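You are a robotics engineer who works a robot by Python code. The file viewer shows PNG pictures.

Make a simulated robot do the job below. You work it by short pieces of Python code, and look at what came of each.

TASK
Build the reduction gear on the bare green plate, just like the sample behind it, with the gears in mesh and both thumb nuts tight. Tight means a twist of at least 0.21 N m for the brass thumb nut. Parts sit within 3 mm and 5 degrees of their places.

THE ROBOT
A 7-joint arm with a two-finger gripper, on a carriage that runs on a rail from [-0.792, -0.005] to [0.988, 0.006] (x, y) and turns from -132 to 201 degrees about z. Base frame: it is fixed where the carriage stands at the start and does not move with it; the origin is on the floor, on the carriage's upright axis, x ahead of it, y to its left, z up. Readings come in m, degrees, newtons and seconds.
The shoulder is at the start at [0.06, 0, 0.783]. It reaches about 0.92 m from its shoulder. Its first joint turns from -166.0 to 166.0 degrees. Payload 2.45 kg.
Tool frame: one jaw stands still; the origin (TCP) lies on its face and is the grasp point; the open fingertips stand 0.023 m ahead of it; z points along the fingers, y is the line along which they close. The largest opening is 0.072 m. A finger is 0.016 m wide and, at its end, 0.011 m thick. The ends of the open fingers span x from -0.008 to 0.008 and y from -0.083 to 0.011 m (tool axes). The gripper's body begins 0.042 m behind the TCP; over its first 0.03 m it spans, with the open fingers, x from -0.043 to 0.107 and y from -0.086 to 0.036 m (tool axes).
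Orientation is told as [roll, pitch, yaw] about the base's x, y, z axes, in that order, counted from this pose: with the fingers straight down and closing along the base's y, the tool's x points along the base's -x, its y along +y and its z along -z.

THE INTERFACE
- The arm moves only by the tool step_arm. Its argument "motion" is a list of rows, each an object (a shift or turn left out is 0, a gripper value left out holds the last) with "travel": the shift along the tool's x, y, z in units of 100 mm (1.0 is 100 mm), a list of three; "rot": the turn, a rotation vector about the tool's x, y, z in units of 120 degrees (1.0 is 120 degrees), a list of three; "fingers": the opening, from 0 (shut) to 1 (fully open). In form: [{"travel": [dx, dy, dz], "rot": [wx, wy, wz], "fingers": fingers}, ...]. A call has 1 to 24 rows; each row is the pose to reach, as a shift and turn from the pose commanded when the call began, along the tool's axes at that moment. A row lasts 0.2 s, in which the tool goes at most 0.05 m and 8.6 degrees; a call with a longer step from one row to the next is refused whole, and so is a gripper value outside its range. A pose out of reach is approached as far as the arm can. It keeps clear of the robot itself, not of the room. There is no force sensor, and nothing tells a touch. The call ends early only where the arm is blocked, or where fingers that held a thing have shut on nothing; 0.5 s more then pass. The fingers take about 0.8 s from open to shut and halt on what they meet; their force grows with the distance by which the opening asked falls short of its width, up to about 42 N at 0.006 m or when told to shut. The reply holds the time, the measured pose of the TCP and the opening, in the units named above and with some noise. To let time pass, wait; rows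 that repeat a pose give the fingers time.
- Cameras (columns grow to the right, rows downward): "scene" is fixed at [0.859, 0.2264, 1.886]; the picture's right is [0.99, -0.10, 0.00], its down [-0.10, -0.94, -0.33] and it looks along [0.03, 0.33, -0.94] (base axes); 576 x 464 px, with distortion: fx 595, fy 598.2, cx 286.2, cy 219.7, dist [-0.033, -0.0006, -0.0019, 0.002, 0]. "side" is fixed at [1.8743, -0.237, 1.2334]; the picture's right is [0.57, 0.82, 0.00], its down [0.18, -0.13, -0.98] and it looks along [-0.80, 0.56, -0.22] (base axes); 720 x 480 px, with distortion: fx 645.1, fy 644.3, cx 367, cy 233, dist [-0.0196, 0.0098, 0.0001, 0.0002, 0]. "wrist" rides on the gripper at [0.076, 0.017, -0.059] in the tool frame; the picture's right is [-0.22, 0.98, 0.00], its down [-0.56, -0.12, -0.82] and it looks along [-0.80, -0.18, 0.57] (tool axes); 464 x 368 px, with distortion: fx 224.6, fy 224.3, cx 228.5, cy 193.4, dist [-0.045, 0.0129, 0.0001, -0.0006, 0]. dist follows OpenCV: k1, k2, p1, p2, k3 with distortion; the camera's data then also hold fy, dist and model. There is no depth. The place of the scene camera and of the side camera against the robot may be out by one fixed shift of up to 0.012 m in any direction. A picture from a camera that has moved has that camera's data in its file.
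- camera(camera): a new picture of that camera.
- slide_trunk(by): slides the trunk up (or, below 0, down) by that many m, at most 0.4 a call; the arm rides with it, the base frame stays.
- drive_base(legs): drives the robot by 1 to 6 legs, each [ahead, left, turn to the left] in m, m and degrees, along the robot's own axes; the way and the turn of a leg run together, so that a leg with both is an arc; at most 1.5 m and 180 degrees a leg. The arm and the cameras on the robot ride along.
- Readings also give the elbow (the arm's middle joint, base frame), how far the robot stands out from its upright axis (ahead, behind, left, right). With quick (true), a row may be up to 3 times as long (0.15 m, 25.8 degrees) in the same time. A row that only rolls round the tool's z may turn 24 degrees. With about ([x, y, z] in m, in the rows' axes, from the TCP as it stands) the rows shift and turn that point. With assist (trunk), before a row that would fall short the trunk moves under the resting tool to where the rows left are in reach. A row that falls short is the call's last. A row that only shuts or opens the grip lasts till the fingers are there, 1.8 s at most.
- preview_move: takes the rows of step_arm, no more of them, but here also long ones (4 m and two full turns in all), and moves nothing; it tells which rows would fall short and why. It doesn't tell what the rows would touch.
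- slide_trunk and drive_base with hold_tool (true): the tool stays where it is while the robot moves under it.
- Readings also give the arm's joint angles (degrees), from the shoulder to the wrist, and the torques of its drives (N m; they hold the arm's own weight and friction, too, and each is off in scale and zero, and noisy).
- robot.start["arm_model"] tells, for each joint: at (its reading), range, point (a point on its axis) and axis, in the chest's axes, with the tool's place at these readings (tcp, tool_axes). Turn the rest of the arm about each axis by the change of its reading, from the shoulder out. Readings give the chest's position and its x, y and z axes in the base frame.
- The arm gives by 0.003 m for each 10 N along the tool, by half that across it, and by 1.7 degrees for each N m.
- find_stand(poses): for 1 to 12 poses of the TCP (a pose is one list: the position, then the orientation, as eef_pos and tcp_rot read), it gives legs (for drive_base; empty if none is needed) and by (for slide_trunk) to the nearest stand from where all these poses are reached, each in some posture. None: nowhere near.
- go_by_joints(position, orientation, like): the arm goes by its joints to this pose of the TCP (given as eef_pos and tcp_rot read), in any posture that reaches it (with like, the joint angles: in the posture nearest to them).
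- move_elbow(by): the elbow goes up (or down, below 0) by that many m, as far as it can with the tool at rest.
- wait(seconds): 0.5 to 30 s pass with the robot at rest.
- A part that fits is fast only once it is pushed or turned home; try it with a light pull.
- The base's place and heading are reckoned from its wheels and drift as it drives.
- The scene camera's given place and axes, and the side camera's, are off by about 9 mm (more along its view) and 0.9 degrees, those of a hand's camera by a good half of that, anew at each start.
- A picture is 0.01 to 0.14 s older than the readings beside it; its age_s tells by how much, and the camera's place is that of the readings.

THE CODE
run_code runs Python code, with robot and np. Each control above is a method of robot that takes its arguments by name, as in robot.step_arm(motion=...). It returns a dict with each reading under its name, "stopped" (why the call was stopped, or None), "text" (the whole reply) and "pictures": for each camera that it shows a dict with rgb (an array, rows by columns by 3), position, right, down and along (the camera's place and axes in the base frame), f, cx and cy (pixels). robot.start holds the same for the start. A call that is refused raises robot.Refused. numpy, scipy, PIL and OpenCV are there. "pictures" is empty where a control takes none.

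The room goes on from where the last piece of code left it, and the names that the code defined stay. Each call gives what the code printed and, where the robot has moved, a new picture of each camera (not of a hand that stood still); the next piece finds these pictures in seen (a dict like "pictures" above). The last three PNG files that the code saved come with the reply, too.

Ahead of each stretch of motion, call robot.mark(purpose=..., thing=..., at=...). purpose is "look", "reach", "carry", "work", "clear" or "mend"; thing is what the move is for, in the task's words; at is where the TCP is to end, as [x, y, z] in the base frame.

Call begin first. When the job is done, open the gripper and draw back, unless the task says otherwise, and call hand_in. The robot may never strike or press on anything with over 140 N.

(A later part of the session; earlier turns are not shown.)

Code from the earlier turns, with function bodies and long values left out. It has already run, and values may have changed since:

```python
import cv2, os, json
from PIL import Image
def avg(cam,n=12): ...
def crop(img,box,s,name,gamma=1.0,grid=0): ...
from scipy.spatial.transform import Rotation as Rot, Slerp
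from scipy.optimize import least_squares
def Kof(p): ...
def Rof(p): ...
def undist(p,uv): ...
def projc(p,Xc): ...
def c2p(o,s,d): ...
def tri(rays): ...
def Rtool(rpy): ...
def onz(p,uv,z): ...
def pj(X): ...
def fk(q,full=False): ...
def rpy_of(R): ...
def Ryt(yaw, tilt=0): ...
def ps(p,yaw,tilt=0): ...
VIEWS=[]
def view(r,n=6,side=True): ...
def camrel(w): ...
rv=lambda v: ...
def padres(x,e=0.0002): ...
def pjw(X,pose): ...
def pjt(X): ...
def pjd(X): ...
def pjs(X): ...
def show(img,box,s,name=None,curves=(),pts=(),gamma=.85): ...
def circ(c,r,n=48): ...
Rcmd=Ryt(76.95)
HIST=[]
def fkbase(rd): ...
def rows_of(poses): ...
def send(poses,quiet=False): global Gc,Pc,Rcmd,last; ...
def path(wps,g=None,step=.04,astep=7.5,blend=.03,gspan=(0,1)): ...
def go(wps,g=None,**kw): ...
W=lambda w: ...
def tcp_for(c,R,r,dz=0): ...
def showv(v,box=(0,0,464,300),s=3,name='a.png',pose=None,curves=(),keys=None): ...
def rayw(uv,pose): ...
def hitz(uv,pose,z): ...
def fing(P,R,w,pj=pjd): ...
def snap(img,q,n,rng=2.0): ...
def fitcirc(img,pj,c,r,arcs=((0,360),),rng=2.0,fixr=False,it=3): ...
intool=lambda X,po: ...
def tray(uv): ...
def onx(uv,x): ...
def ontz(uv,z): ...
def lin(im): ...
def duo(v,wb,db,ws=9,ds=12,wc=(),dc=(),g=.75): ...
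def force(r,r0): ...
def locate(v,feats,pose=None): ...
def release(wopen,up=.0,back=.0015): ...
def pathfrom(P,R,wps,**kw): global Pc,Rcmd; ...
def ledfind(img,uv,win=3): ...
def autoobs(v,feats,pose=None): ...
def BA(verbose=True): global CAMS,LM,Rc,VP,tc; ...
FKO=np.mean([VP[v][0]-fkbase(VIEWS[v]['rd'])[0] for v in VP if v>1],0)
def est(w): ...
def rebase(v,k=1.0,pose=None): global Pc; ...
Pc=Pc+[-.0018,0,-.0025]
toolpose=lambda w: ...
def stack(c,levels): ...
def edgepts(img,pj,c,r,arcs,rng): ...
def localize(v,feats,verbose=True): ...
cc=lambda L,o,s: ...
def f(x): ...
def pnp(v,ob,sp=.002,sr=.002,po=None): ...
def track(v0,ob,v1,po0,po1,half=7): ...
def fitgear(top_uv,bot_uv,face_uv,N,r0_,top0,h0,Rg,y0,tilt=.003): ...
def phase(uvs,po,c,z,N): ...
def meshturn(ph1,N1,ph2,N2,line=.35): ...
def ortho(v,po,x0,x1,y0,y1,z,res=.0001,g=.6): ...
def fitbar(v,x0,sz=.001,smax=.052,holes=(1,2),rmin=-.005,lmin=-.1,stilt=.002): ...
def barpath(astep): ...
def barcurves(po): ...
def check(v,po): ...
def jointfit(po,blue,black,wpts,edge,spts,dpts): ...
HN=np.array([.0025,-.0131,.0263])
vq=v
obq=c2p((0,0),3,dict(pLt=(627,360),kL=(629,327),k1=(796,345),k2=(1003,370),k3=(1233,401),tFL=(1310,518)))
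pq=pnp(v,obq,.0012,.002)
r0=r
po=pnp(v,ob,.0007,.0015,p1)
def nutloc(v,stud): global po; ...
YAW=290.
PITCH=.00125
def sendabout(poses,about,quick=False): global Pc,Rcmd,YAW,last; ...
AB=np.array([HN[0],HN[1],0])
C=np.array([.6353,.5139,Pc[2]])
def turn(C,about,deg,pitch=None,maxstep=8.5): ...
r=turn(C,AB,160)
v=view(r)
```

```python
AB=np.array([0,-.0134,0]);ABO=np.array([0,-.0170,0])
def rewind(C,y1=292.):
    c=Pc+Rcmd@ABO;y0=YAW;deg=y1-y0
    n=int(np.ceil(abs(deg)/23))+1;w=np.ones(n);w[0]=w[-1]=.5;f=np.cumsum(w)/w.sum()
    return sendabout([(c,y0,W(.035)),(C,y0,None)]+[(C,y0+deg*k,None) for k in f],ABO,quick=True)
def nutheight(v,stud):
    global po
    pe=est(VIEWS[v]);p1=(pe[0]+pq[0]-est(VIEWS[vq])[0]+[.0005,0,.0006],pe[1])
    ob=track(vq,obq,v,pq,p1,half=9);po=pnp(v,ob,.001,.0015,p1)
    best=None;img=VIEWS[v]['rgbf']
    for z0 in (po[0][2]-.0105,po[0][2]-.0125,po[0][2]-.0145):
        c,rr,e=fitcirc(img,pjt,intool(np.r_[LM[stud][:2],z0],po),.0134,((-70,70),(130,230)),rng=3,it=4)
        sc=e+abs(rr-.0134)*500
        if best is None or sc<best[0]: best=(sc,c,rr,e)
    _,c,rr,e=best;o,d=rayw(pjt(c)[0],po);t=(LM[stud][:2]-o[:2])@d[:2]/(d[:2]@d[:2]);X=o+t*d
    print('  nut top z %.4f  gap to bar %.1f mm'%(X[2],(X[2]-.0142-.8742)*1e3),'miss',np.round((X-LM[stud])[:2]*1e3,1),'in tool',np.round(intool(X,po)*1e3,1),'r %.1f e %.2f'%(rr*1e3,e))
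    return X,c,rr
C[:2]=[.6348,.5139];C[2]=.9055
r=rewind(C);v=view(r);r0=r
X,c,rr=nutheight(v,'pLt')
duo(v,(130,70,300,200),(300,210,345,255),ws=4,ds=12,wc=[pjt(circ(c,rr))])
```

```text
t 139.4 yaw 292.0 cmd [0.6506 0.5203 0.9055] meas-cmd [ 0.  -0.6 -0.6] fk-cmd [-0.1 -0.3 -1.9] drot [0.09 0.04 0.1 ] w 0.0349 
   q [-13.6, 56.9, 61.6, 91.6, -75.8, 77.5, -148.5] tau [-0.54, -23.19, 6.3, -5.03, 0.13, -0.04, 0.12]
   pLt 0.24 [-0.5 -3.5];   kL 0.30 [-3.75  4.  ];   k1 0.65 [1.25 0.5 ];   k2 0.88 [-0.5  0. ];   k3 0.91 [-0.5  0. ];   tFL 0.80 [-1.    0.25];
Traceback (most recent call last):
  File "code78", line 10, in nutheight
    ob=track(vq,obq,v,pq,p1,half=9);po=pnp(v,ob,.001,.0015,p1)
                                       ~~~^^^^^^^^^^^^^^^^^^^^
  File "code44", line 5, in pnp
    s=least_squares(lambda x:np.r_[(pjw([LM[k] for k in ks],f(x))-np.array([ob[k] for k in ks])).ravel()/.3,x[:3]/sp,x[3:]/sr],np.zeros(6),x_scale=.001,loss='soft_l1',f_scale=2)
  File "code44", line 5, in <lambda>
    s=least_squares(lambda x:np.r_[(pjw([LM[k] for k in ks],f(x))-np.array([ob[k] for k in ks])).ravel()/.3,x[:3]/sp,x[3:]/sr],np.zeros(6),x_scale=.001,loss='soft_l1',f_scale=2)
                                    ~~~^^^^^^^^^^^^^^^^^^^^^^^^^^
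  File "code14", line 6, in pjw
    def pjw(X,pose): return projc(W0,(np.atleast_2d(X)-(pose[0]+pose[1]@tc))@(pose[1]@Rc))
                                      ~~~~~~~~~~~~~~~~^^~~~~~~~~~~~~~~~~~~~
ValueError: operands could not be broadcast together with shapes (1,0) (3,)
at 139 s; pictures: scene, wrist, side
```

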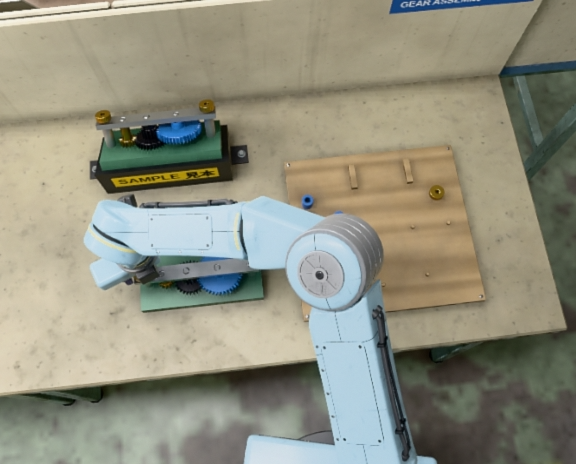

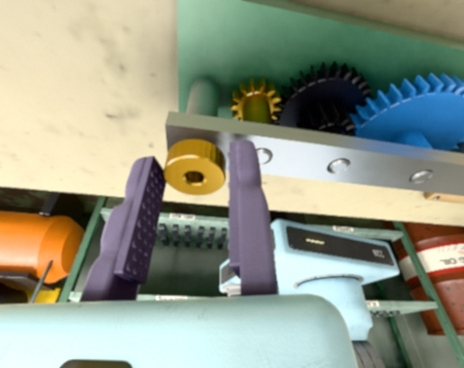

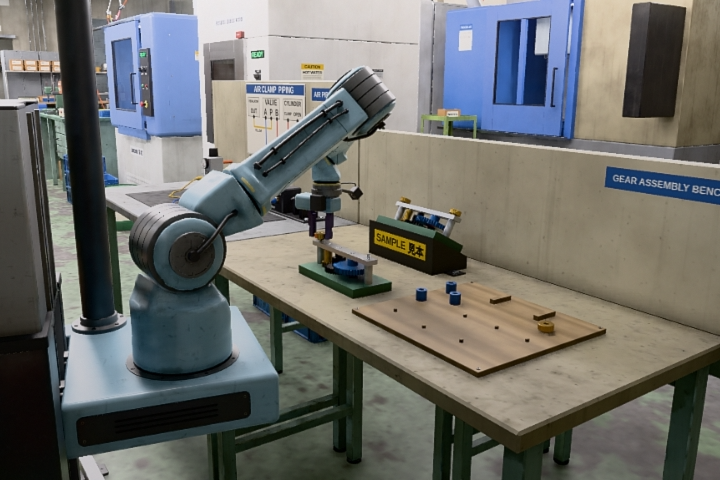

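```python
ub=(LM['kR']-LM['kL'])/np.linalg.norm(LM['kR']-LM['kL']);nb=np.array([-ub[1],ub[0],0])
def barloc(v,stud,p1):
    img=VIEWS[v]['rgbf'];K=LM['kL' if stud=='pLt' else 'kR'];sg=1 if stud=='pLt' else -1
    ss=np.r_[np.linspace(-.013,.014,10),np.linspace(.04,.13,14)]*sg
    L=[(K+nb*.013+s*ub,ub) for s in ss]+[(K+nb*.013+s*ub-[0,0,.010],ub) for s in ss]+[(K-nb*.013+s*ub,ub) for s in np.linspace(.06,.13,12)*sg]+[(K-sg*.0153*ub+s*nb,nb) for s in np.linspace(.002,.012,8)]
    th=np.radians(np.arange(0,360,15.))
    for k in (('k2','k3') if sg>0 else ('k3','k2')): L+=[(LM[k]+.0058*np.array([np.cos(t),np.sin(t),0]),np.array([-np.sin(t),np.cos(t),0])) for t in th]
    X=np.array([a for a,_ in L]);Tt=np.array([a for _,a in L]);f=lambda x:(p1[0]+x[:3],rv(x[3:])@p1[1]);x=np.zeros(6)
    for it in range(4):
        q=pjw(X,f(x));t=pjw(X+1e-4*Tt,f(x))-q;n=np.c_[t[:,1],-t[:,0]];n/=np.linalg.norm(n,axis=1)[:,None]
        e,w=snap(img,q,n,3 if it<1 else 1.3);w=np.sqrt(np.minimum(w/np.median(w[w>0]),1))*(q[:,0]>3)*(q[:,0]<460)
        s=least_squares(lambda x:np.r_[((pjw(X,f(x))-e)*n).sum(1)*w/.5,x[:3]/.0008,x[3:]/.0015],x,x_scale=.001,loss='soft_l1',f_scale=.7);x=s.x
    print('  barloc',np.round(x[:3]*1e3,2),'%.2f'%np.sqrt(np.mean(s.fun**2)));return f(x),pjw(X,f(x))
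def nutheight(v,stud):
    global po,bq
    pe=est(VIEWS[v]);p1=(pe[0]+[-.0002,-.0014,-.0003],pe[1]);po,bq=barloc(v,stud,p1)
    best=None;img=VIEWS[v]['rgbf']
    for z0 in (po[0][2]-.0095,po[0][2]-.0115,po[0][2]-.0135):
        c,rr,e=fitcirc(img,pjt,intool(np.r_[LM[stud][:2],z0],po),.0134,((-70,70),(130,230)),rng=2.5,it=4)
        sc=e+abs(rr-.0134)*500
        if best is None or sc<best[0]: best=(sc,c,rr,e)
    _,c,rr,e=best;o,d=rayw(pjt(c)[0],po);t=(LM[stud][:2]-o[:2])@d[:2]/(d[:2]@d[:2]);X=o+t*d
    print('  nut top z %.4f  gap to bar %.1f mm'%(X[2],(X[2]-.0142-.8742)*1e3),'miss',np.round((X-LM[stud])[:2]*1e3,1),'in tool',np.round(intool(X,po)*1e3,1),'r %.1f e %.2f'%(rr*1e3,e))
    return X,c,rr
nutheight(vq+3,'pLt')
X,c,rr=nutheight(v,'pLt')
A=show(VIEWS[v]['rgb'],(130,80,450,220),4,'a.png',[pjt(circ(c,rr))],[bq[:68:2]])
```

```text
barloc [ 0.09 -0.19 -0.19] 0.72
  nut top z 0.8941  gap to bar 5.7 mm miss [-0.  0.] in tool [  2.5 -12.8  12. ] r 13.1 e 0.24
  barloc [-0.27  0.33  0.23] 0.84
  nut top z 0.8932  gap to bar 4.8 mm miss [ 0. -0.] in tool [  0.7 -16.4  10.7] r 13.0 e 0.34
at 139 s; pictures: a.png
```

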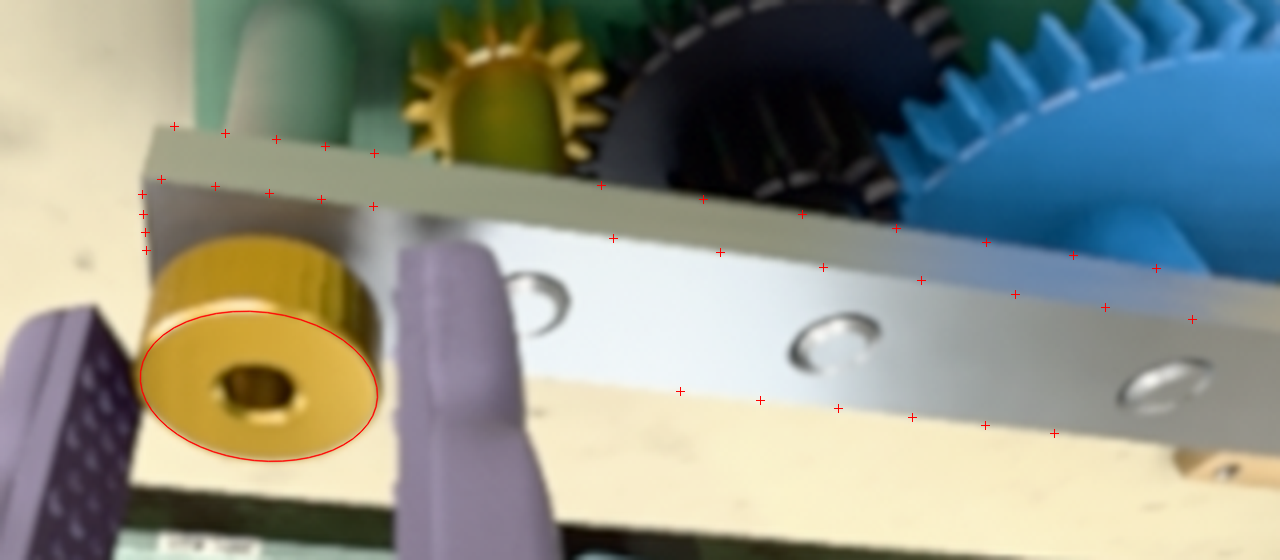

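```python
WG=.0245
def grip(C,w=None): return sendabout([(C,YAW,None),(C,YAW,W(WG if w is None else w))],AB)
for i in range(2):
    C[2]=X[2]+.0125
    r=grip(C);rg=r
    r=turn(C,AB,345,maxstep=17);vend=view(r)
    if abs(r['joint torques'][6]-.07)>.2: break
    r=rewind(C);v=view(r);r0=r
    X,c,rr=nutheight(v,'pLt')
duo(v,(130,70,300,200),(300,210,345,255),ws=4,ds=12,wc=[pjt(circ(c,rr))])
```

```text
t 141.0 yaw 292.0 cmd [0.6472 0.5189 0.9057] meas-cmd [ 0.4 -1.1 -1.3] fk-cmd [ 0.1 -0.7 -1.7] drot [0.19 0.08 0.2 ] w 0.027 
   q [-14.0, 56.8, 61.5, 91.6, -75.7, 77.3, -148.2] tau [1.44, -24.75, 6.71, -4.84, -0.01, 0.33, 0.0]
t 145.8 yaw -53.0 cmd [0.6455 0.522  0.9045] meas-cmd [-1.  -0.3 -0.8] fk-cmd [ 0.1 -0.1 -1. ] drot [ 0.18 -0.24 -0.1 ] w 0.0266 
   q [-48.9, 41.2, -0.1, 90.6, -15.2, 56.3, 164.1] tau [-1.77, -26.64, -0.07, -8.76, 0.57, -0.26, 0.18]
t 150.7 yaw 292.0 cmd [0.6506 0.5203 0.9045] meas-cmd [-0.1  1.6  0.1] fk-cmd [-0.2  1.1 -0.3] drot [-0.19 -0.07 -0.2 ] w 0.035 
   q [-14.2, 56.1, 60.1, 91.3, -74.1, 76.5, -148.9] tau [-0.22, -22.92, 6.21, -4.76, 0.12, -0.08, 0.09]
  barloc [ 0.02 -0.06 -0.77] 0.87
  nut top z 0.8914  gap to bar 3.0 mm miss [-0.1  0. ] in tool [ -0.1 -17.2  11.9] r 14.0 e 0.28
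t 151.6 yaw 292.0 cmd [0.6472 0.5189 0.9039] meas-cmd [1.1 0.4 0. ] fk-cmd [-0.5  0.2  0.2] drot [-0.19 -0.07 -0.2 ] w 0.0269 
   q [-14.7, 56.1, 60.0, 91.2, -74.0, 76.5, -148.6] tau [-0.42, -22.73, 6.11, -4.72, 0.07, 0.14, 0.07]
t 156.4 yaw -53.0 cmd [0.6455 0.522  0.9027] meas-cmd [-0.6 -0.1  0.1] fk-cmd [-0.4  0.2 -0.3] drot [-0.18  0.24 -0.3 ] w 0.0269 
   q [-50.7, 41.4, -3.1, 90.5, -11.9, 56.3, 161.5] tau [0.17, -24.19, -1.83, -6.11, 0.06, 0.05, 0.06]
t 160.7 yaw 292.0 cmd [0.6506 0.5203 0.9027] meas-cmd [0.1 0.  0.6] fk-cmd [-0.2 -0.6  0.1] drot [ 0.22 -0.02  0.1 ] w 0.0348 
   q [-13.5, 57.0, 61.8, 91.9, -76.3, 77.3, -148.0] tau [-0.58, -23.46, 6.36, -5.01, 0.18, 0.09, 0.06]
  barloc [-0.44 -0.08 -0.31] 0.92
  nut top z 0.8893  gap to bar 0.9 mm miss [-0.9  0. ] in tool [  1.7 -16.9  13. ] r 13.2 e 0.25
at 161 s; pictures: scene, wrist, side, a.png
```

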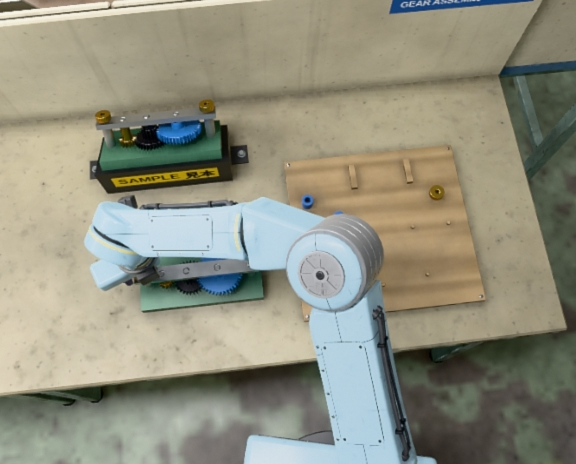

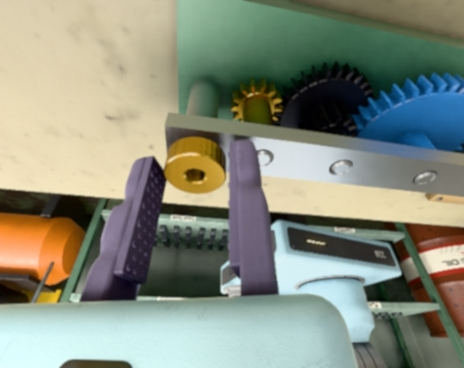

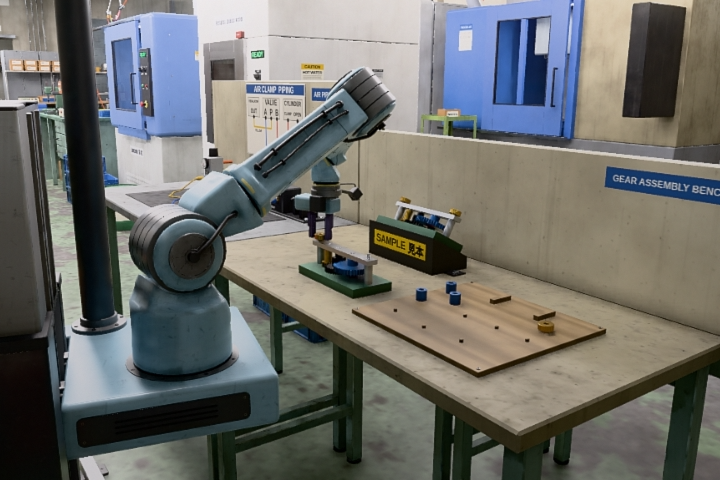

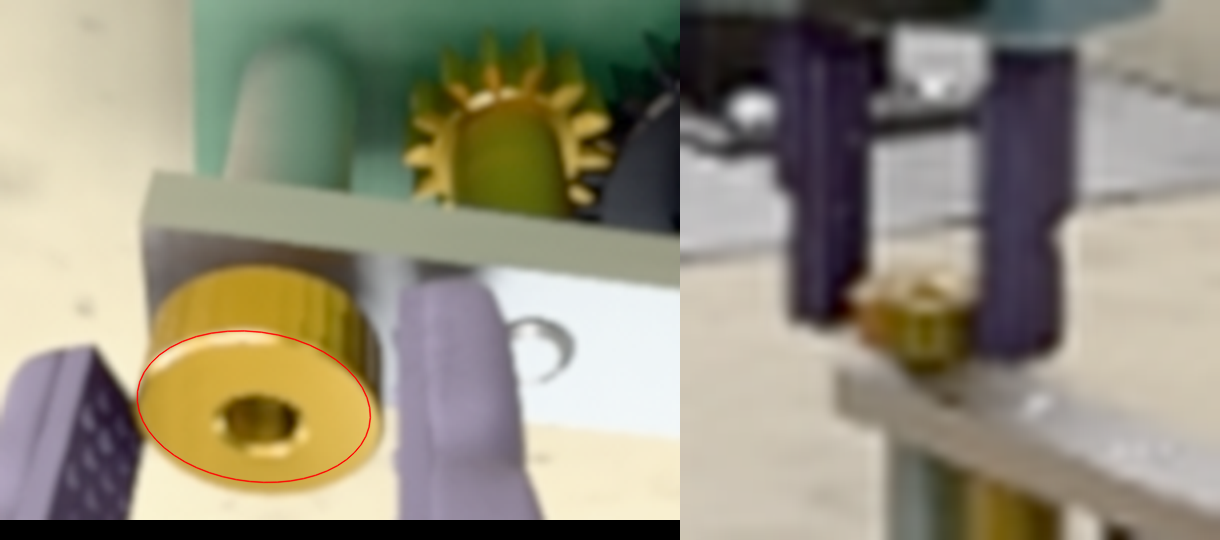

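```python
vref=v-4;print(vref,VIEWS[vref]['rd']['time'])
Xr,cr,_=nutheight(vref,'pLt');uvr=pjt(cr)[0]
def match(v0,v1,box,m=12):
    up=lambda a:cv2.resize(a,None,fx=8,fy=8,interpolation=cv2.INTER_CUBIC)
    f=lambda v:(lambda a:(a[...,0]-a[...,2])/(a.sum(2)+30))(VIEWS[v]['rgbf']).astype(np.float32)
    T=up(f(v0)[box[1]:box[3],box[0]:box[2]]);I=up(f(v1)[box[1]-m:box[3]+m,box[0]-m:box[2]+m])
    _,mx,_,loc=cv2.minMaxLoc(cv2.matchTemplate(np.clip(I,.08,.3),np.clip(T,.08,.3),cv2.TM_CCOEFF_NORMED));return np.array(loc)/8-m,mx
def nutheight(v,stud,off=(-.0002,-.0014,-.0003)):
    global po,bq
    pe=est(VIEWS[v]);p1=(pe[0]+off,pe[1]);po,bq=barloc(v,stud,p1)
    sh,mx=match(vref,v,(162,135,228,198));o,d=rayw(uvr+sh,po);t=(LM[stud][:2]-o[:2])@d[:2]/(d[:2]@d[:2]);X=o+t*d
    print('  nut top z %.4f  gap to bar %.2f mm'%(X[2],(X[2]-.0142-.8742)*1e3),'miss',np.round((X-LM[stud])[:2]*1e3,1),'in tool',np.round(intool(X,po)*1e3,1),'match %.2f'%mx)
    return X,intool(X,po),.0134
for k in (vq+3,vref,vref+2,v): X,c,rr=nutheight(k,'pLt')
```

```text
60 139.4
  barloc [-0.27  0.33  0.23] 0.84
  nut top z 0.8932  gap to bar 4.8 mm miss [ 0. -0.] in tool [  0.7 -16.4  10.7] r 13.0 e 0.34
  barloc [ 0.09 -0.19 -0.19] 0.72
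  nut top z 0.8942  gap to bar 5.77 mm miss [-0.5  0. ] in tool [  2.7 -13.2  12. ] match 0.95
  barloc [-0.27  0.33  0.23] 0.84
  nut top z 0.8932  gap to bar 4.80 mm miss [ 0. -0.] in tool [  0.7 -16.4  10.7] match 1.00
  barloc [ 0.02 -0.06 -0.77] 0.87
  nut top z 0.8920  gap to bar 3.59 mm miss [ 0.1 -0. ] in tool [ -0.2 -17.   11.2] match 0.99
  barloc [-0.44 -0.08 -0.31] 0.92
  nut top z 0.8908  gap to bar 2.38 mm miss [ 0. -0.] in tool [  1.3 -16.   11.4] match 0.98
at 161 s; pictures: none, as the robot has not moved
```

```python
C[2]=X[2]+.012
r=grip(C)
r=turn(C,AB,340,maxstep=17);vend=view(r)
if abs(r['joint torques'][6]-.07)<.2:
    r=rewind(C);v=view(r);r0=r
    X,c,rr=nutheight(v,'pLt')
duo(v,(130,70,300,200),(300,210,345,255),ws=4,ds=12,wc=[pjt(circ(c,rr))])
print(np.mean([h['joint torques'][6] for h in HIST]),np.std([h['joint torques'][6] for h in HIST]))
```

```text
t 161.5 yaw 292.0 cmd [0.6472 0.5189 0.9028] meas-cmd [ 0.5 -0.4  1.2] fk-cmd [0.2 0.4 0.4] drot [ 0.26 -0.11 -0.  ] w 0.0269 
   q [-14.0, 57.0, 61.6, 91.5, -76.2, 77.5, -147.9] tau [-0.84, -23.45, 7.17, -5.11, 0.04, -0.41, 0.1]
t 166.1 yaw -48.0 cmd [0.6448 0.5229 0.9016] meas-cmd [-0.7 -0.1  0.8] fk-cmd [-0.  -0.2  0.6] drot [ 0.16  0.27 -0.3 ] w 0.0269 
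   q [-44.5, 41.5, 6.6, 90.6, -20.6, 56.0, 163.5] tau [0.65, -23.39, -1.65, -6.56, -0.11, 0.07, 0.03]
t 170.7 yaw 292.0 cmd [0.6506 0.5203 0.9016] meas-cmd [-1.5  0.4 -0.7] fk-cmd [-1.7 -0.2 -0.7] drot [-0.13  0.06 -0.1 ] w 0.0352 
   q [-14.5, 56.2, 59.7, 91.5, -73.9, 75.8, -148.7] tau [-0.51, -22.76, 6.56, -4.86, 0.2, 0.04, 0.02]
  barloc [0.08 0.38 0.13] 0.87
  nut top z 0.8896  gap to bar 1.17 mm miss [ 0.1 -0. ] in tool [  0.2 -15.5  11.3] match 0.98
0.06604938271604938 0.04313856549483644
at 171 s; pictures: scene, wrist, side, a.png
```

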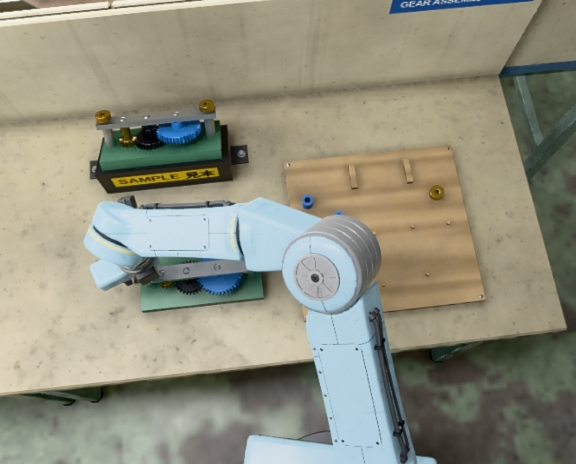

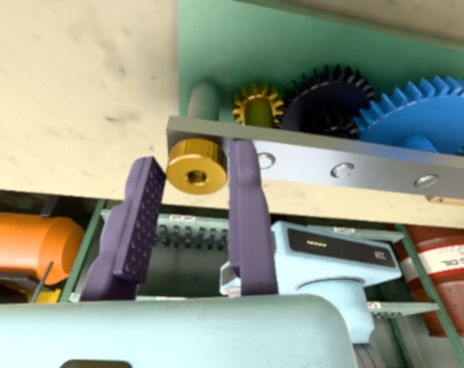

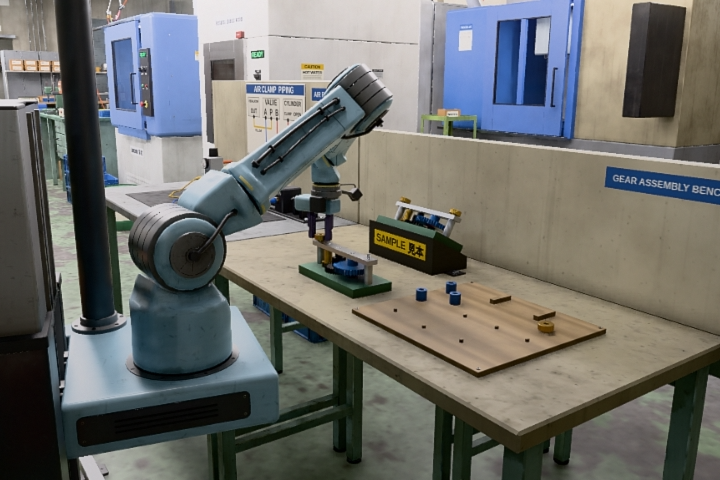

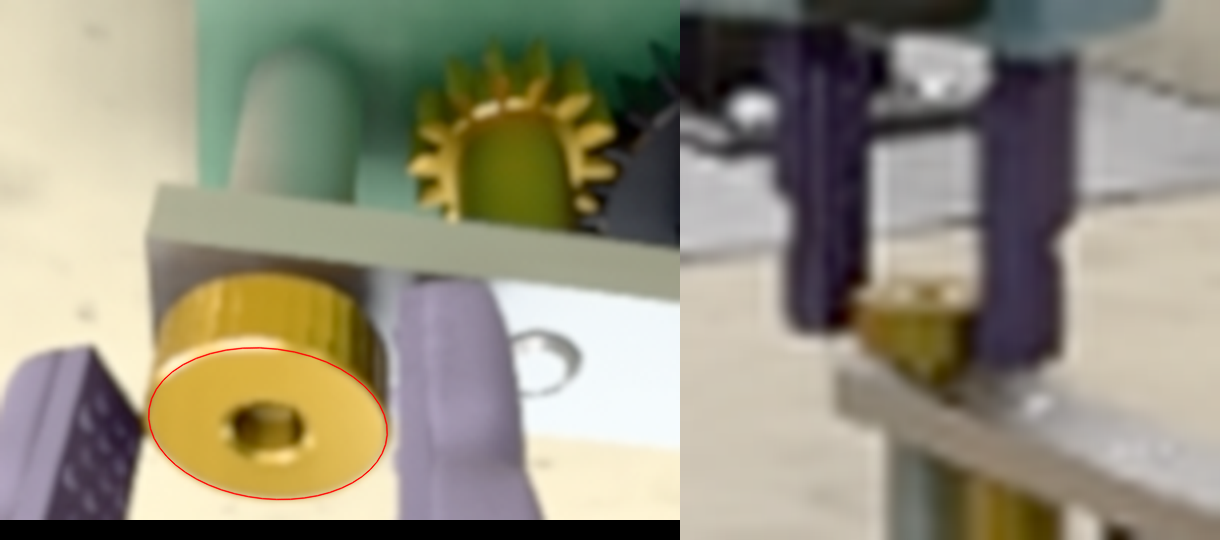

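```python
C[2]=X[2]+.012
r=grip(C)
r=turn(C,AB,150,maxstep=17)
T7=lambda r:r['joint torques'][6]-.066
while abs(T7(r))<.16 and YAW>-25:
    r=turn(C,AB,min(32,YAW+50))
v=view(r);duo(v,(130,70,300,200),(300,210,345,255),ws=4,ds=12)
```

```text
t 171.6 yaw 292.0 cmd [0.6472 0.5189 0.9016] meas-cmd [-1.3  1.  -0.2] fk-cmd [-0.1  0.1 -1.2] drot [0. 0. 0.] w 0.0271 
   q [-14.8, 56.2, 59.6, 91.5, -74.0, 75.8, -148.4] tau [-2.17, -22.63, 7.49, -5.6, 0.23, -0.45, -0.01]
t 174.2 yaw 142.0 cmd [0.6266 0.5033 0.9011] meas-cmd [-1.3  1.   0.5] fk-cmd [-0.9 -0.2 -1. ] drot [-0.17  0.26  0.  ] w 0.0271 
   q [-25.0, 48.7, 43.4, 91.5, -56.1, 65.2, -1.8] tau [1.52, -23.62, 2.66, -5.79, -0.33, 0.28, 0.27]
at 174 s; pictures: scene, wrist, side, a.png
```

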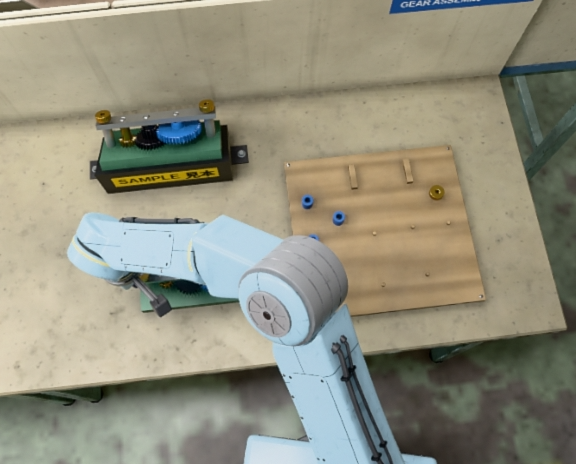

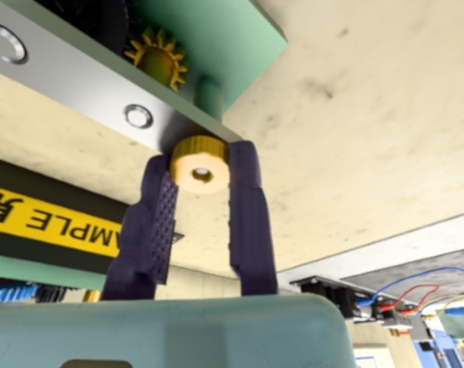

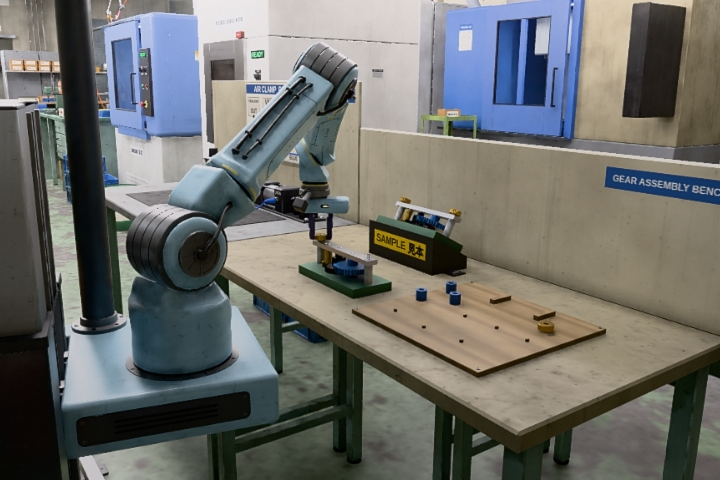

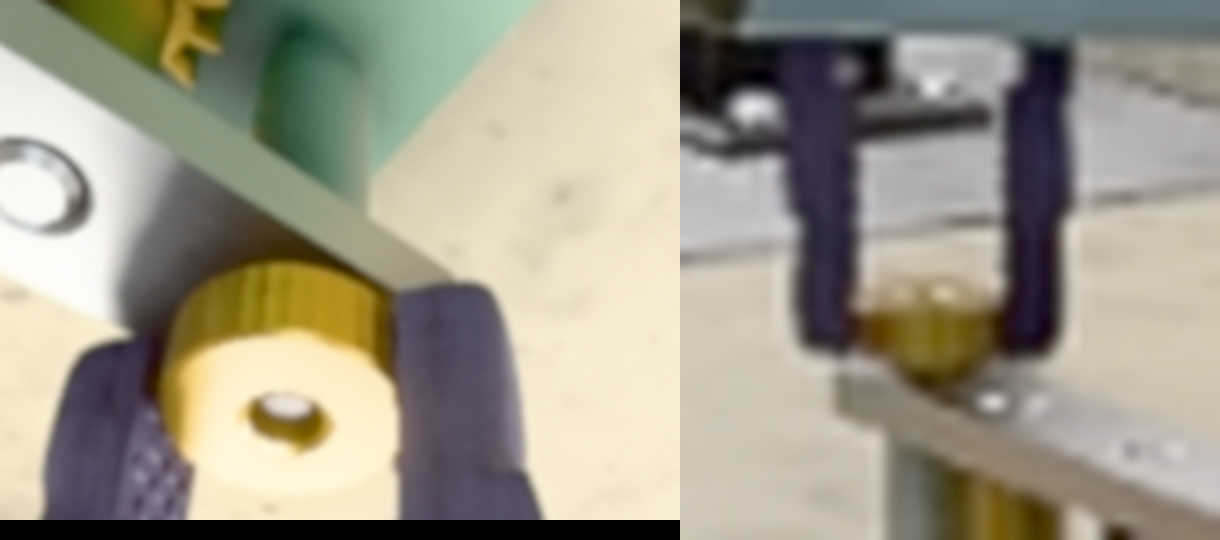

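```python
va=v
r=turn(C,AB,17);v=view(r)
def nuts(vs): Image.fromarray(np.hstack([show(VIEWS[k]['rgb'],(165,125,235,200),7,gamma=1.1) for k in vs])).save('a.png')
nuts([va,v])
```

```text
t 175.1 yaw 125.0 cmd [0.6238 0.5062 0.901 ] meas-cmd [-0.1  0.7  0.6] fk-cmd [-1.1  0.9 -0.2] drot [0.11 0.2  0.2 ] w 0.0267 
   q [-27.0, 47.9, 40.1, 90.5, -53.0, 64.0, 13.1] tau [-0.07, -23.87, 3.38, -5.48, 0.39, 0.51, 0.38]
at 175 s; pictures: scene, wrist, side, a.png
```

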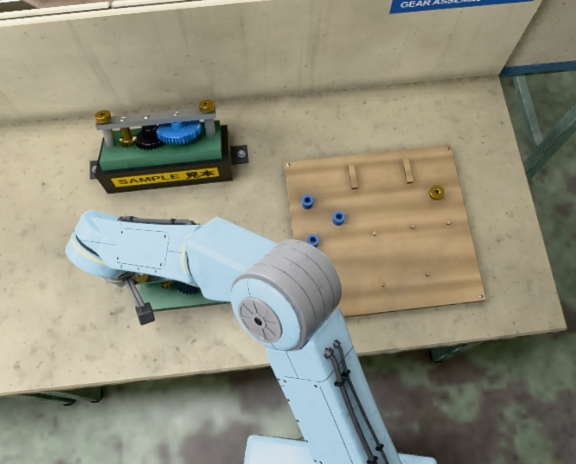

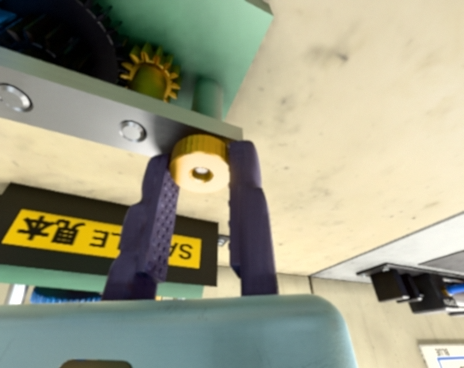

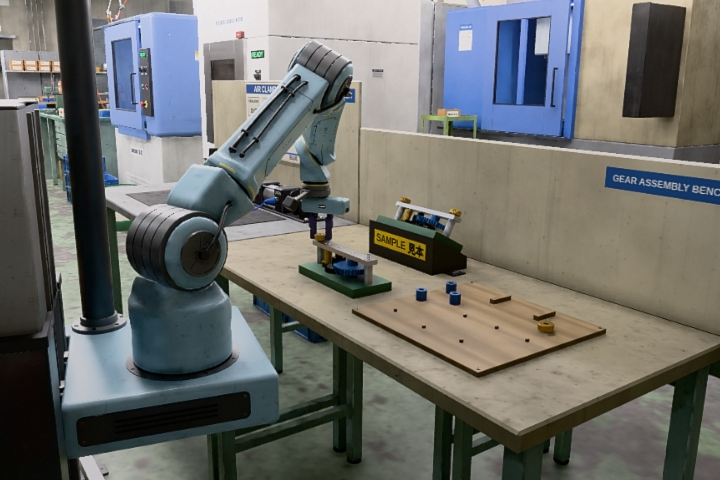

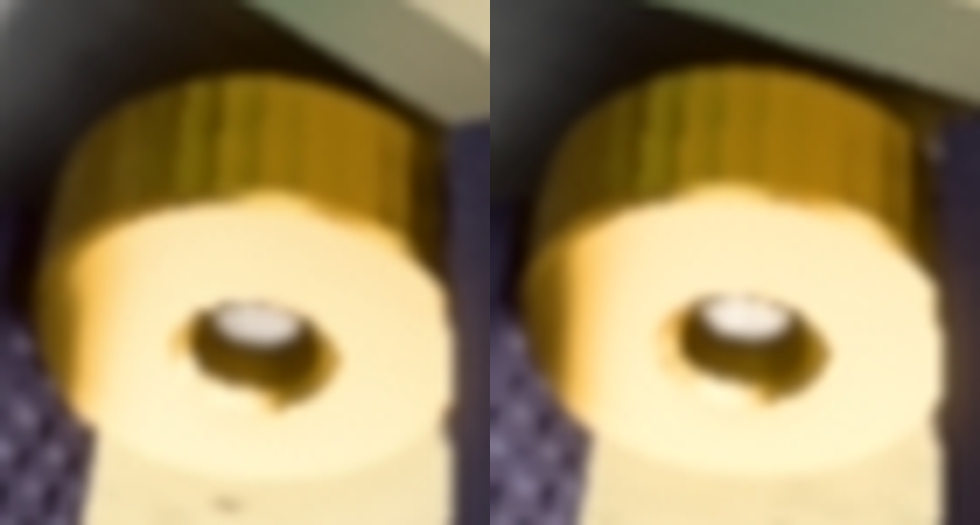

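```python
vb=v
r=turn(C,AB,12,maxstep=6);v=view(r);nuts([va,vb,v])
```

```text
t 175.9 yaw 113.0 cmd [0.6225 0.5087 0.901 ] meas-cmd [-1.4 -1.3 -0.2] fk-cmd [-0.7  0.2 -0.3] drot [0.09 0.04 0.2 ] w 0.0271 
   q [-28.6, 47.4, 37.5, 89.8, -50.7, 63.7, 23.5] tau [-0.39, -23.7, 2.52, -6.38, 0.01, 0.39, 0.19]
at 176 s; pictures: scene, wrist, side, a.png
```

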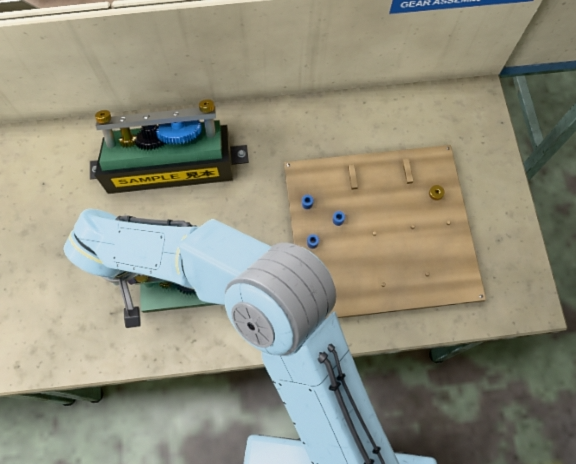

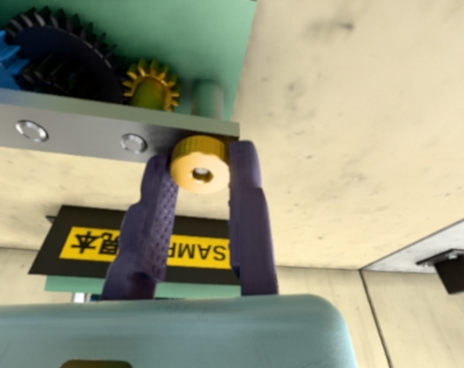

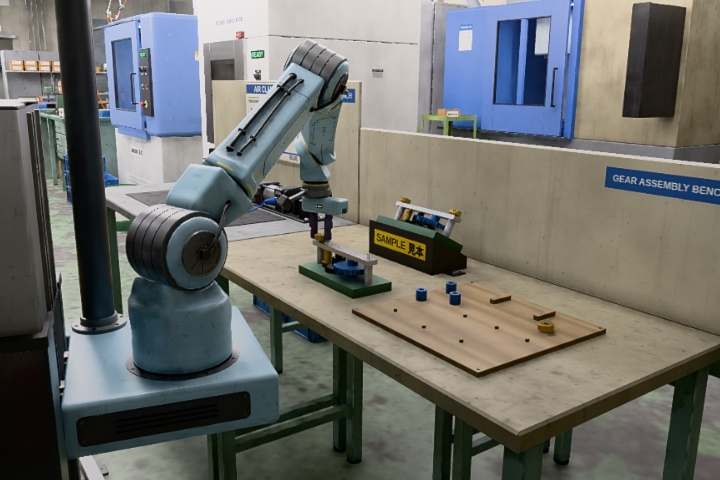

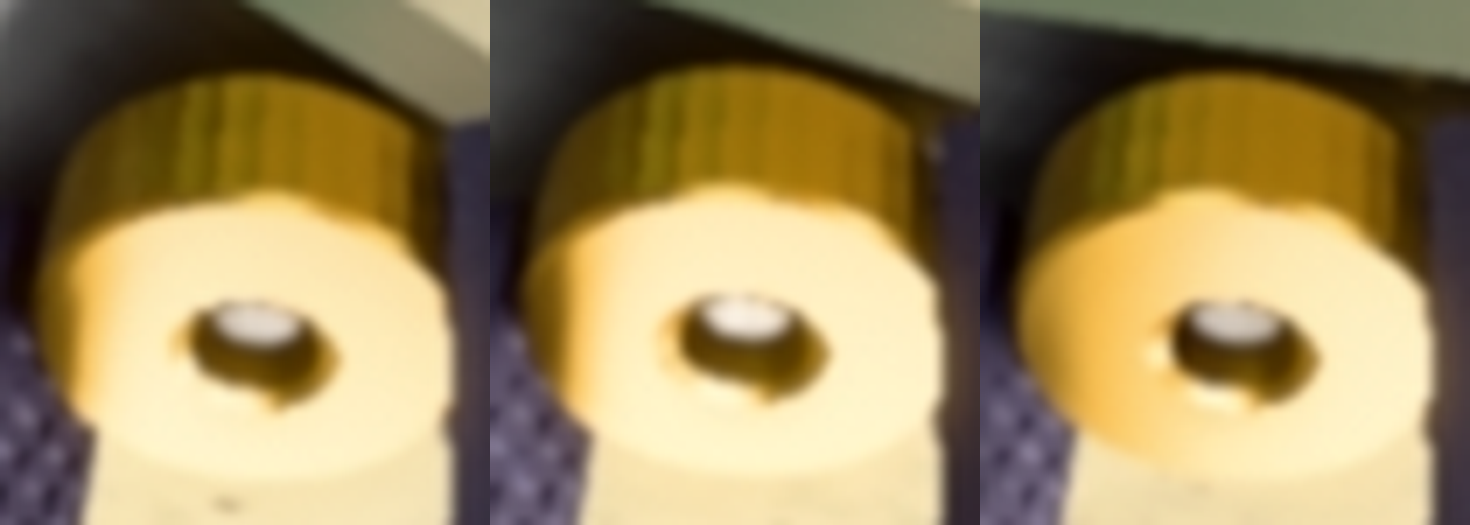

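```python
vs=[v]
r=sendabout([(C,YAW,0)],AB);vs.append(view(r))
for i in range(2):
    r=turn(C,AB,4);vs.append(view(r))
    if T7(r)>.36: break
v=vs[-1];nuts(vs[-3:])
```

```text
t 176.4 yaw 113.0 cmd [0.6225 0.5087 0.901 ] meas-cmd [-1.2 -1.3 -0.2] fk-cmd [-0.7  0.2 -0.3] drot [0.09 0.04 0.2 ] w 0.0267 
   q [-28.6, 47.4, 37.5, 89.8, -50.7, 63.7, 23.5] tau [0.2, -23.52, 3.7, -6.18, 0.12, 0.17, -0.08]
t 177.1 yaw 109.0 cmd [0.6221 0.5095 0.9009] meas-cmd [-0.9 -0.1  0.5] fk-cmd [-0.4  0.1 -0.1] drot [ 0.13 -0.06  0.3 ] w 0.0267 
   q [-28.4, 47.6, 37.9, 89.6, -51.2, 64.1, 27.3] tau [-0.07, -24.11, 2.67, -6.2, 0.05, 0.16, 0.35]
t 177.6 yaw 105.0 cmd [0.6219 0.5104 0.9009] meas-cmd [-0.6 -1.   0.5] fk-cmd [ 0.6 -0.3 -0.8] drot [ 0.03 -0.1   0.3 ] w 0.0264 
   q [-28.8, 47.4, 37.0, 89.6, -50.3, 63.7, 31.0] tau [-0.47, -23.65, 2.54, -5.71, 0.13, 0.18, 0.25]
at 178 s; pictures: scene, wrist, side, a.png
```

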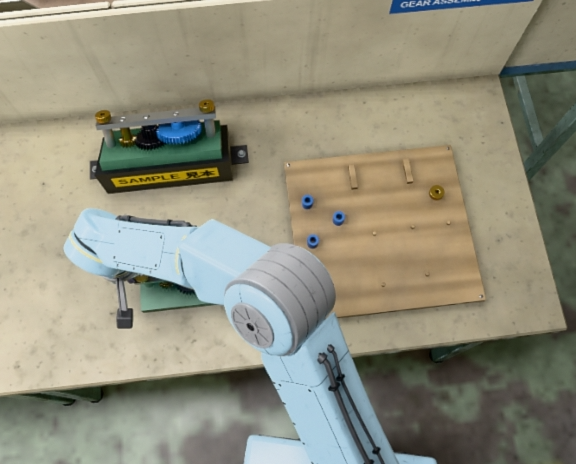

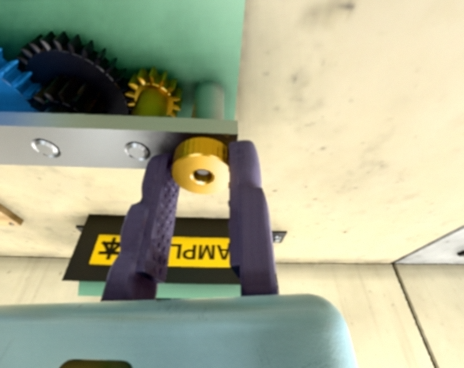

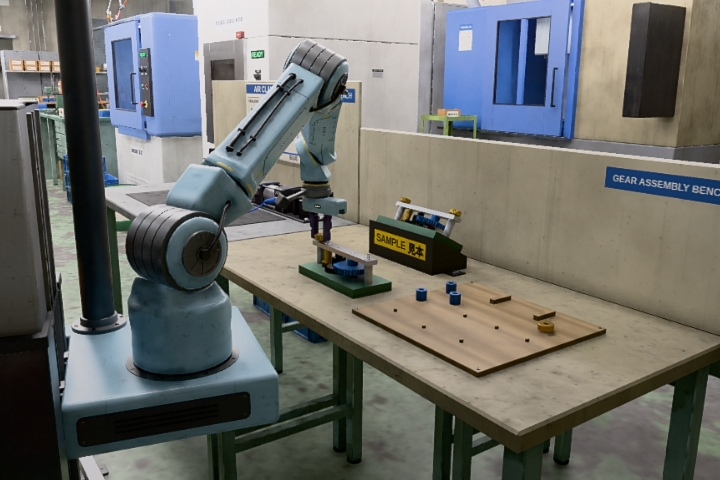

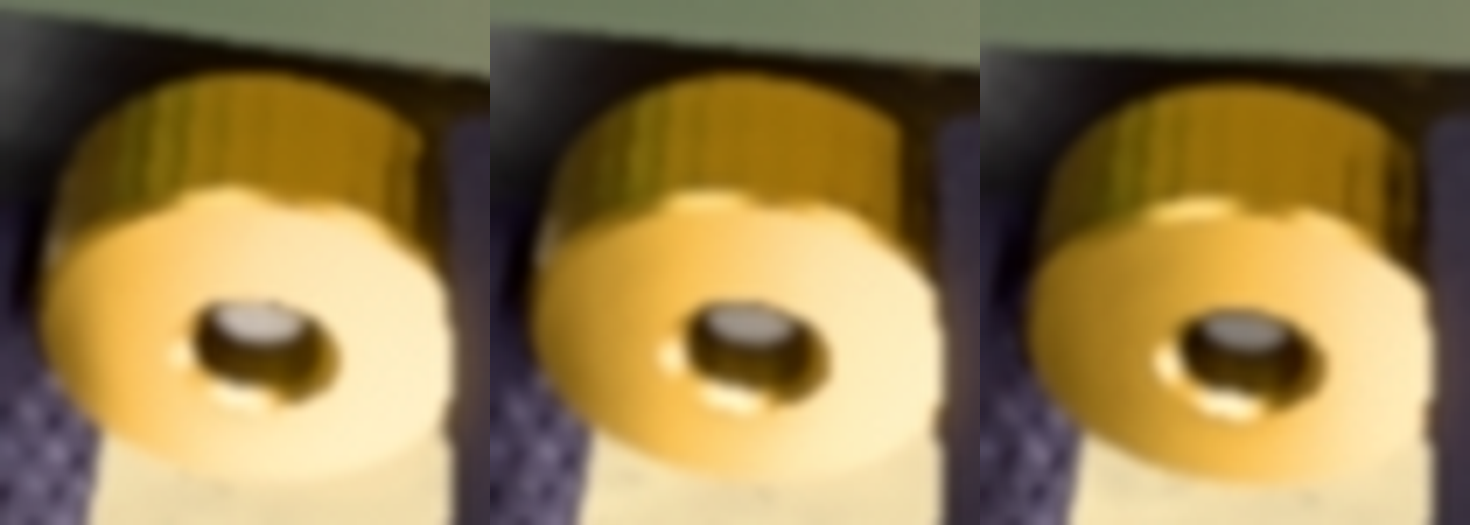

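```python
import scipy.ndimage as ndi
def knurl(k,zt_=.0125):
    sh,mx=match(vref,k,(162,135,228,198));c=ontz(uvr+sh,zt_)
    th=np.radians(np.arange(-55,85,.25));zs=np.linspace(.002,.009,30)
    X=c+np.stack([np.broadcast_to(.014*np.cos(th),(30,len(th))),np.broadcast_to(.014*np.sin(th),(30,len(th))),np.broadcast_to(zs[:,None],(30,len(th)))],-1)
    m=pjt(X.reshape(-1,3)).reshape(30,-1,2).astype(np.float32)
    g=np.log(cv2.remap(VIEWS[k]['rgbf'][...,:2].sum(2),m[...,0],m[...,1],cv2.INTER_CUBIC).mean(0)+5);g=g-ndi.gaussian_filter1d(g,16)
    return np.degrees(th),g,c
rows=[]
for k in [va,vb]+vs:
    th,g,c=knurl(k);w=np.hanning(len(g));Ns=np.arange(24,72);A=np.array([(g*w*np.exp(-1j*N*np.radians(th))).sum() for N in Ns]);j=np.abs(A).argmax()
    print(k,round(rpy_of(VIEWS[k]['rd']['Rcmd'])[2]),np.round(c*1e3,2),'peak N',Ns[j],'phase48 %.2f'%(-np.degrees(np.angle(A[Ns==48][0]))/48),'phase44 %.2f'%(-np.degrees(np.angle(A[Ns==44][0]))/44))
    rows.append(np.tile(np.clip(128+g*1500,0,255),(50,1)))
Image.fromarray(cv2.resize(np.vstack(rows).astype(np.uint8),None,fx=2,fy=1)).save('a.png')
```

```text
67 142 [  5.3  -12.81  12.5 ] peak N 40 phase48 -0.17 phase44 -0.87
68 125 [  5.72 -12.44  12.5 ] peak N 40 phase48 0.09 phase44 -0.36
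69 113 [  3.28 -13.25  12.5 ] peak N 34 phase48 -3.22 phase44 -2.86
70 113 [  3.08 -13.14  12.5 ] peak N 39 phase48 3.24 phase44 -3.47
71 109 [  2.12 -13.52  12.5 ] peak N 38 phase48 0.37 phase44 1.91
72 105 [  0.49 -13.77  12.5 ] peak N 32 phase48 -2.08 phase44 -1.09
at 178 s; pictures: a.png
```

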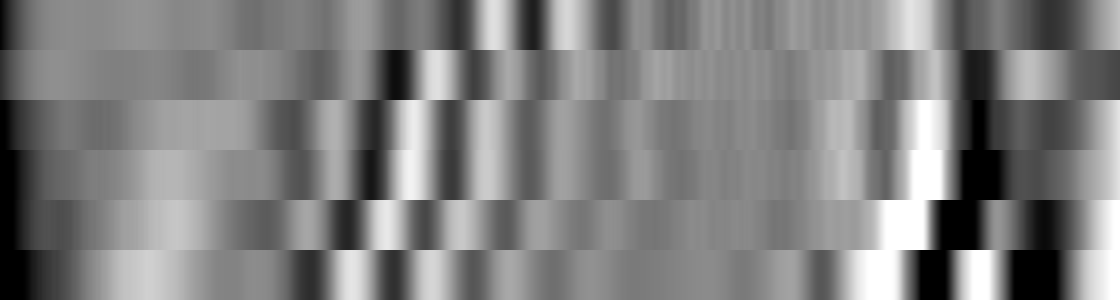

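```python
vs=[v]
for i in range(2):
    r=turn(C,AB,4);vs.append(view(r))
    if T7(r)>.36: break
v=vs[-1];nuts(vs)
```

```text
t 178.2 yaw 101.0 cmd [0.6216 0.5113 0.9009] meas-cmd [ 0.5 -0.1  0.2] fk-cmd [-0.  -0.5  0.1] drot [-0.08 -0.12  0.2 ] w 0.0264 
   q [-29.3, 47.2, 36.2, 89.3, -49.4, 63.6, 34.5] tau [0.24, -23.14, 2.27, -6.94, -0.16, 0.05, 0.2]
t 178.8 yaw 97.0 cmd [0.6215 0.5123 0.9009] meas-cmd [-0.5 -1.4  0.5] fk-cmd [ 0.4 -0.2 -0.3] drot [-0.1  -0.01  0.6 ] w 0.0264 
   q [-29.7, 47.1, 35.4, 89.1, -48.7, 63.4, 37.4] tau [0.16, -24.01, 2.07, -6.65, 0.06, 0.29, 0.39]
at 179 s; pictures: scene, wrist, side, a.png
```

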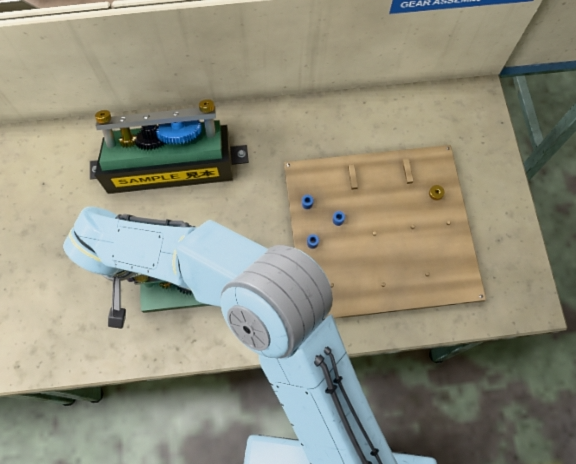

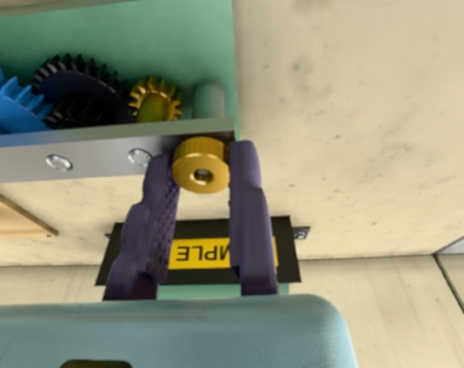

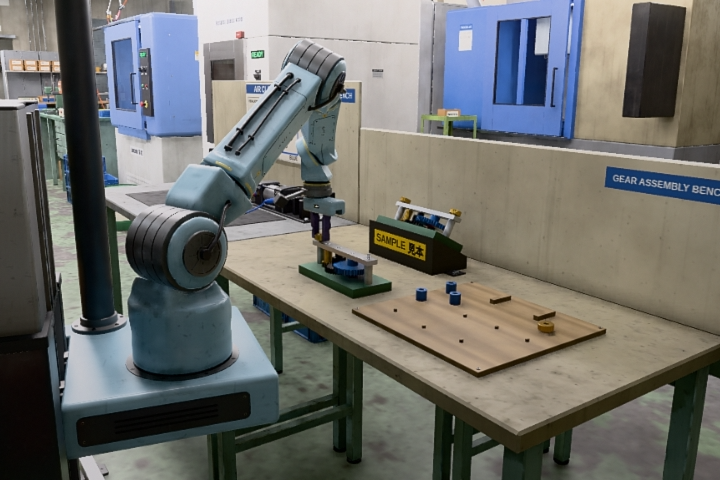

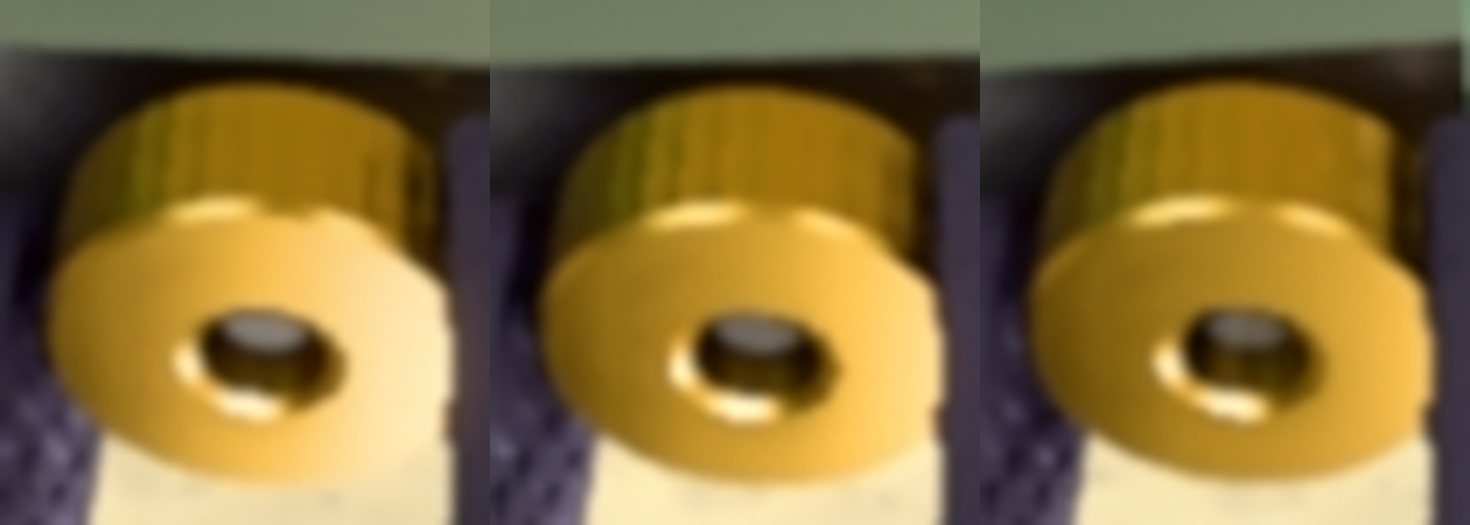

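```python
r=turn(C,AB,4);v=view(r);vs.append(v)
rows=[]
for k in vs:
    th,g,c=knurl(k);print(k,np.round(c*1e3,2));rows.append(np.tile(np.clip(128+g*1500,0,255),(50,1)))
Image.fromarray(cv2.resize(np.vstack(rows).astype(np.uint8),None,fx=2,fy=1)).save('a.png')
```

```text
t 179.3 yaw 93.0 cmd [0.6214 0.5132 0.9009] meas-cmd [-0.   0.4 -0.1] fk-cmd [ 0.1  0.1 -0.4] drot [-0.1  -0.01  0.5 ] w 0.0264 
   q [-30.2, 47.0, 34.5, 88.8, -47.8, 63.2, 40.8] tau [0.63, -24.23, 1.86, -6.73, 0.08, 0.36, 0.49]
72 [  0.49 -13.77  12.5 ]
73 [ -0.5  -13.85  12.5 ]
74 [ -0.34 -13.74  12.5 ]
75 [  0.14 -13.82  12.5 ]
at 179 s; pictures: scene, wrist, side, a.png
```

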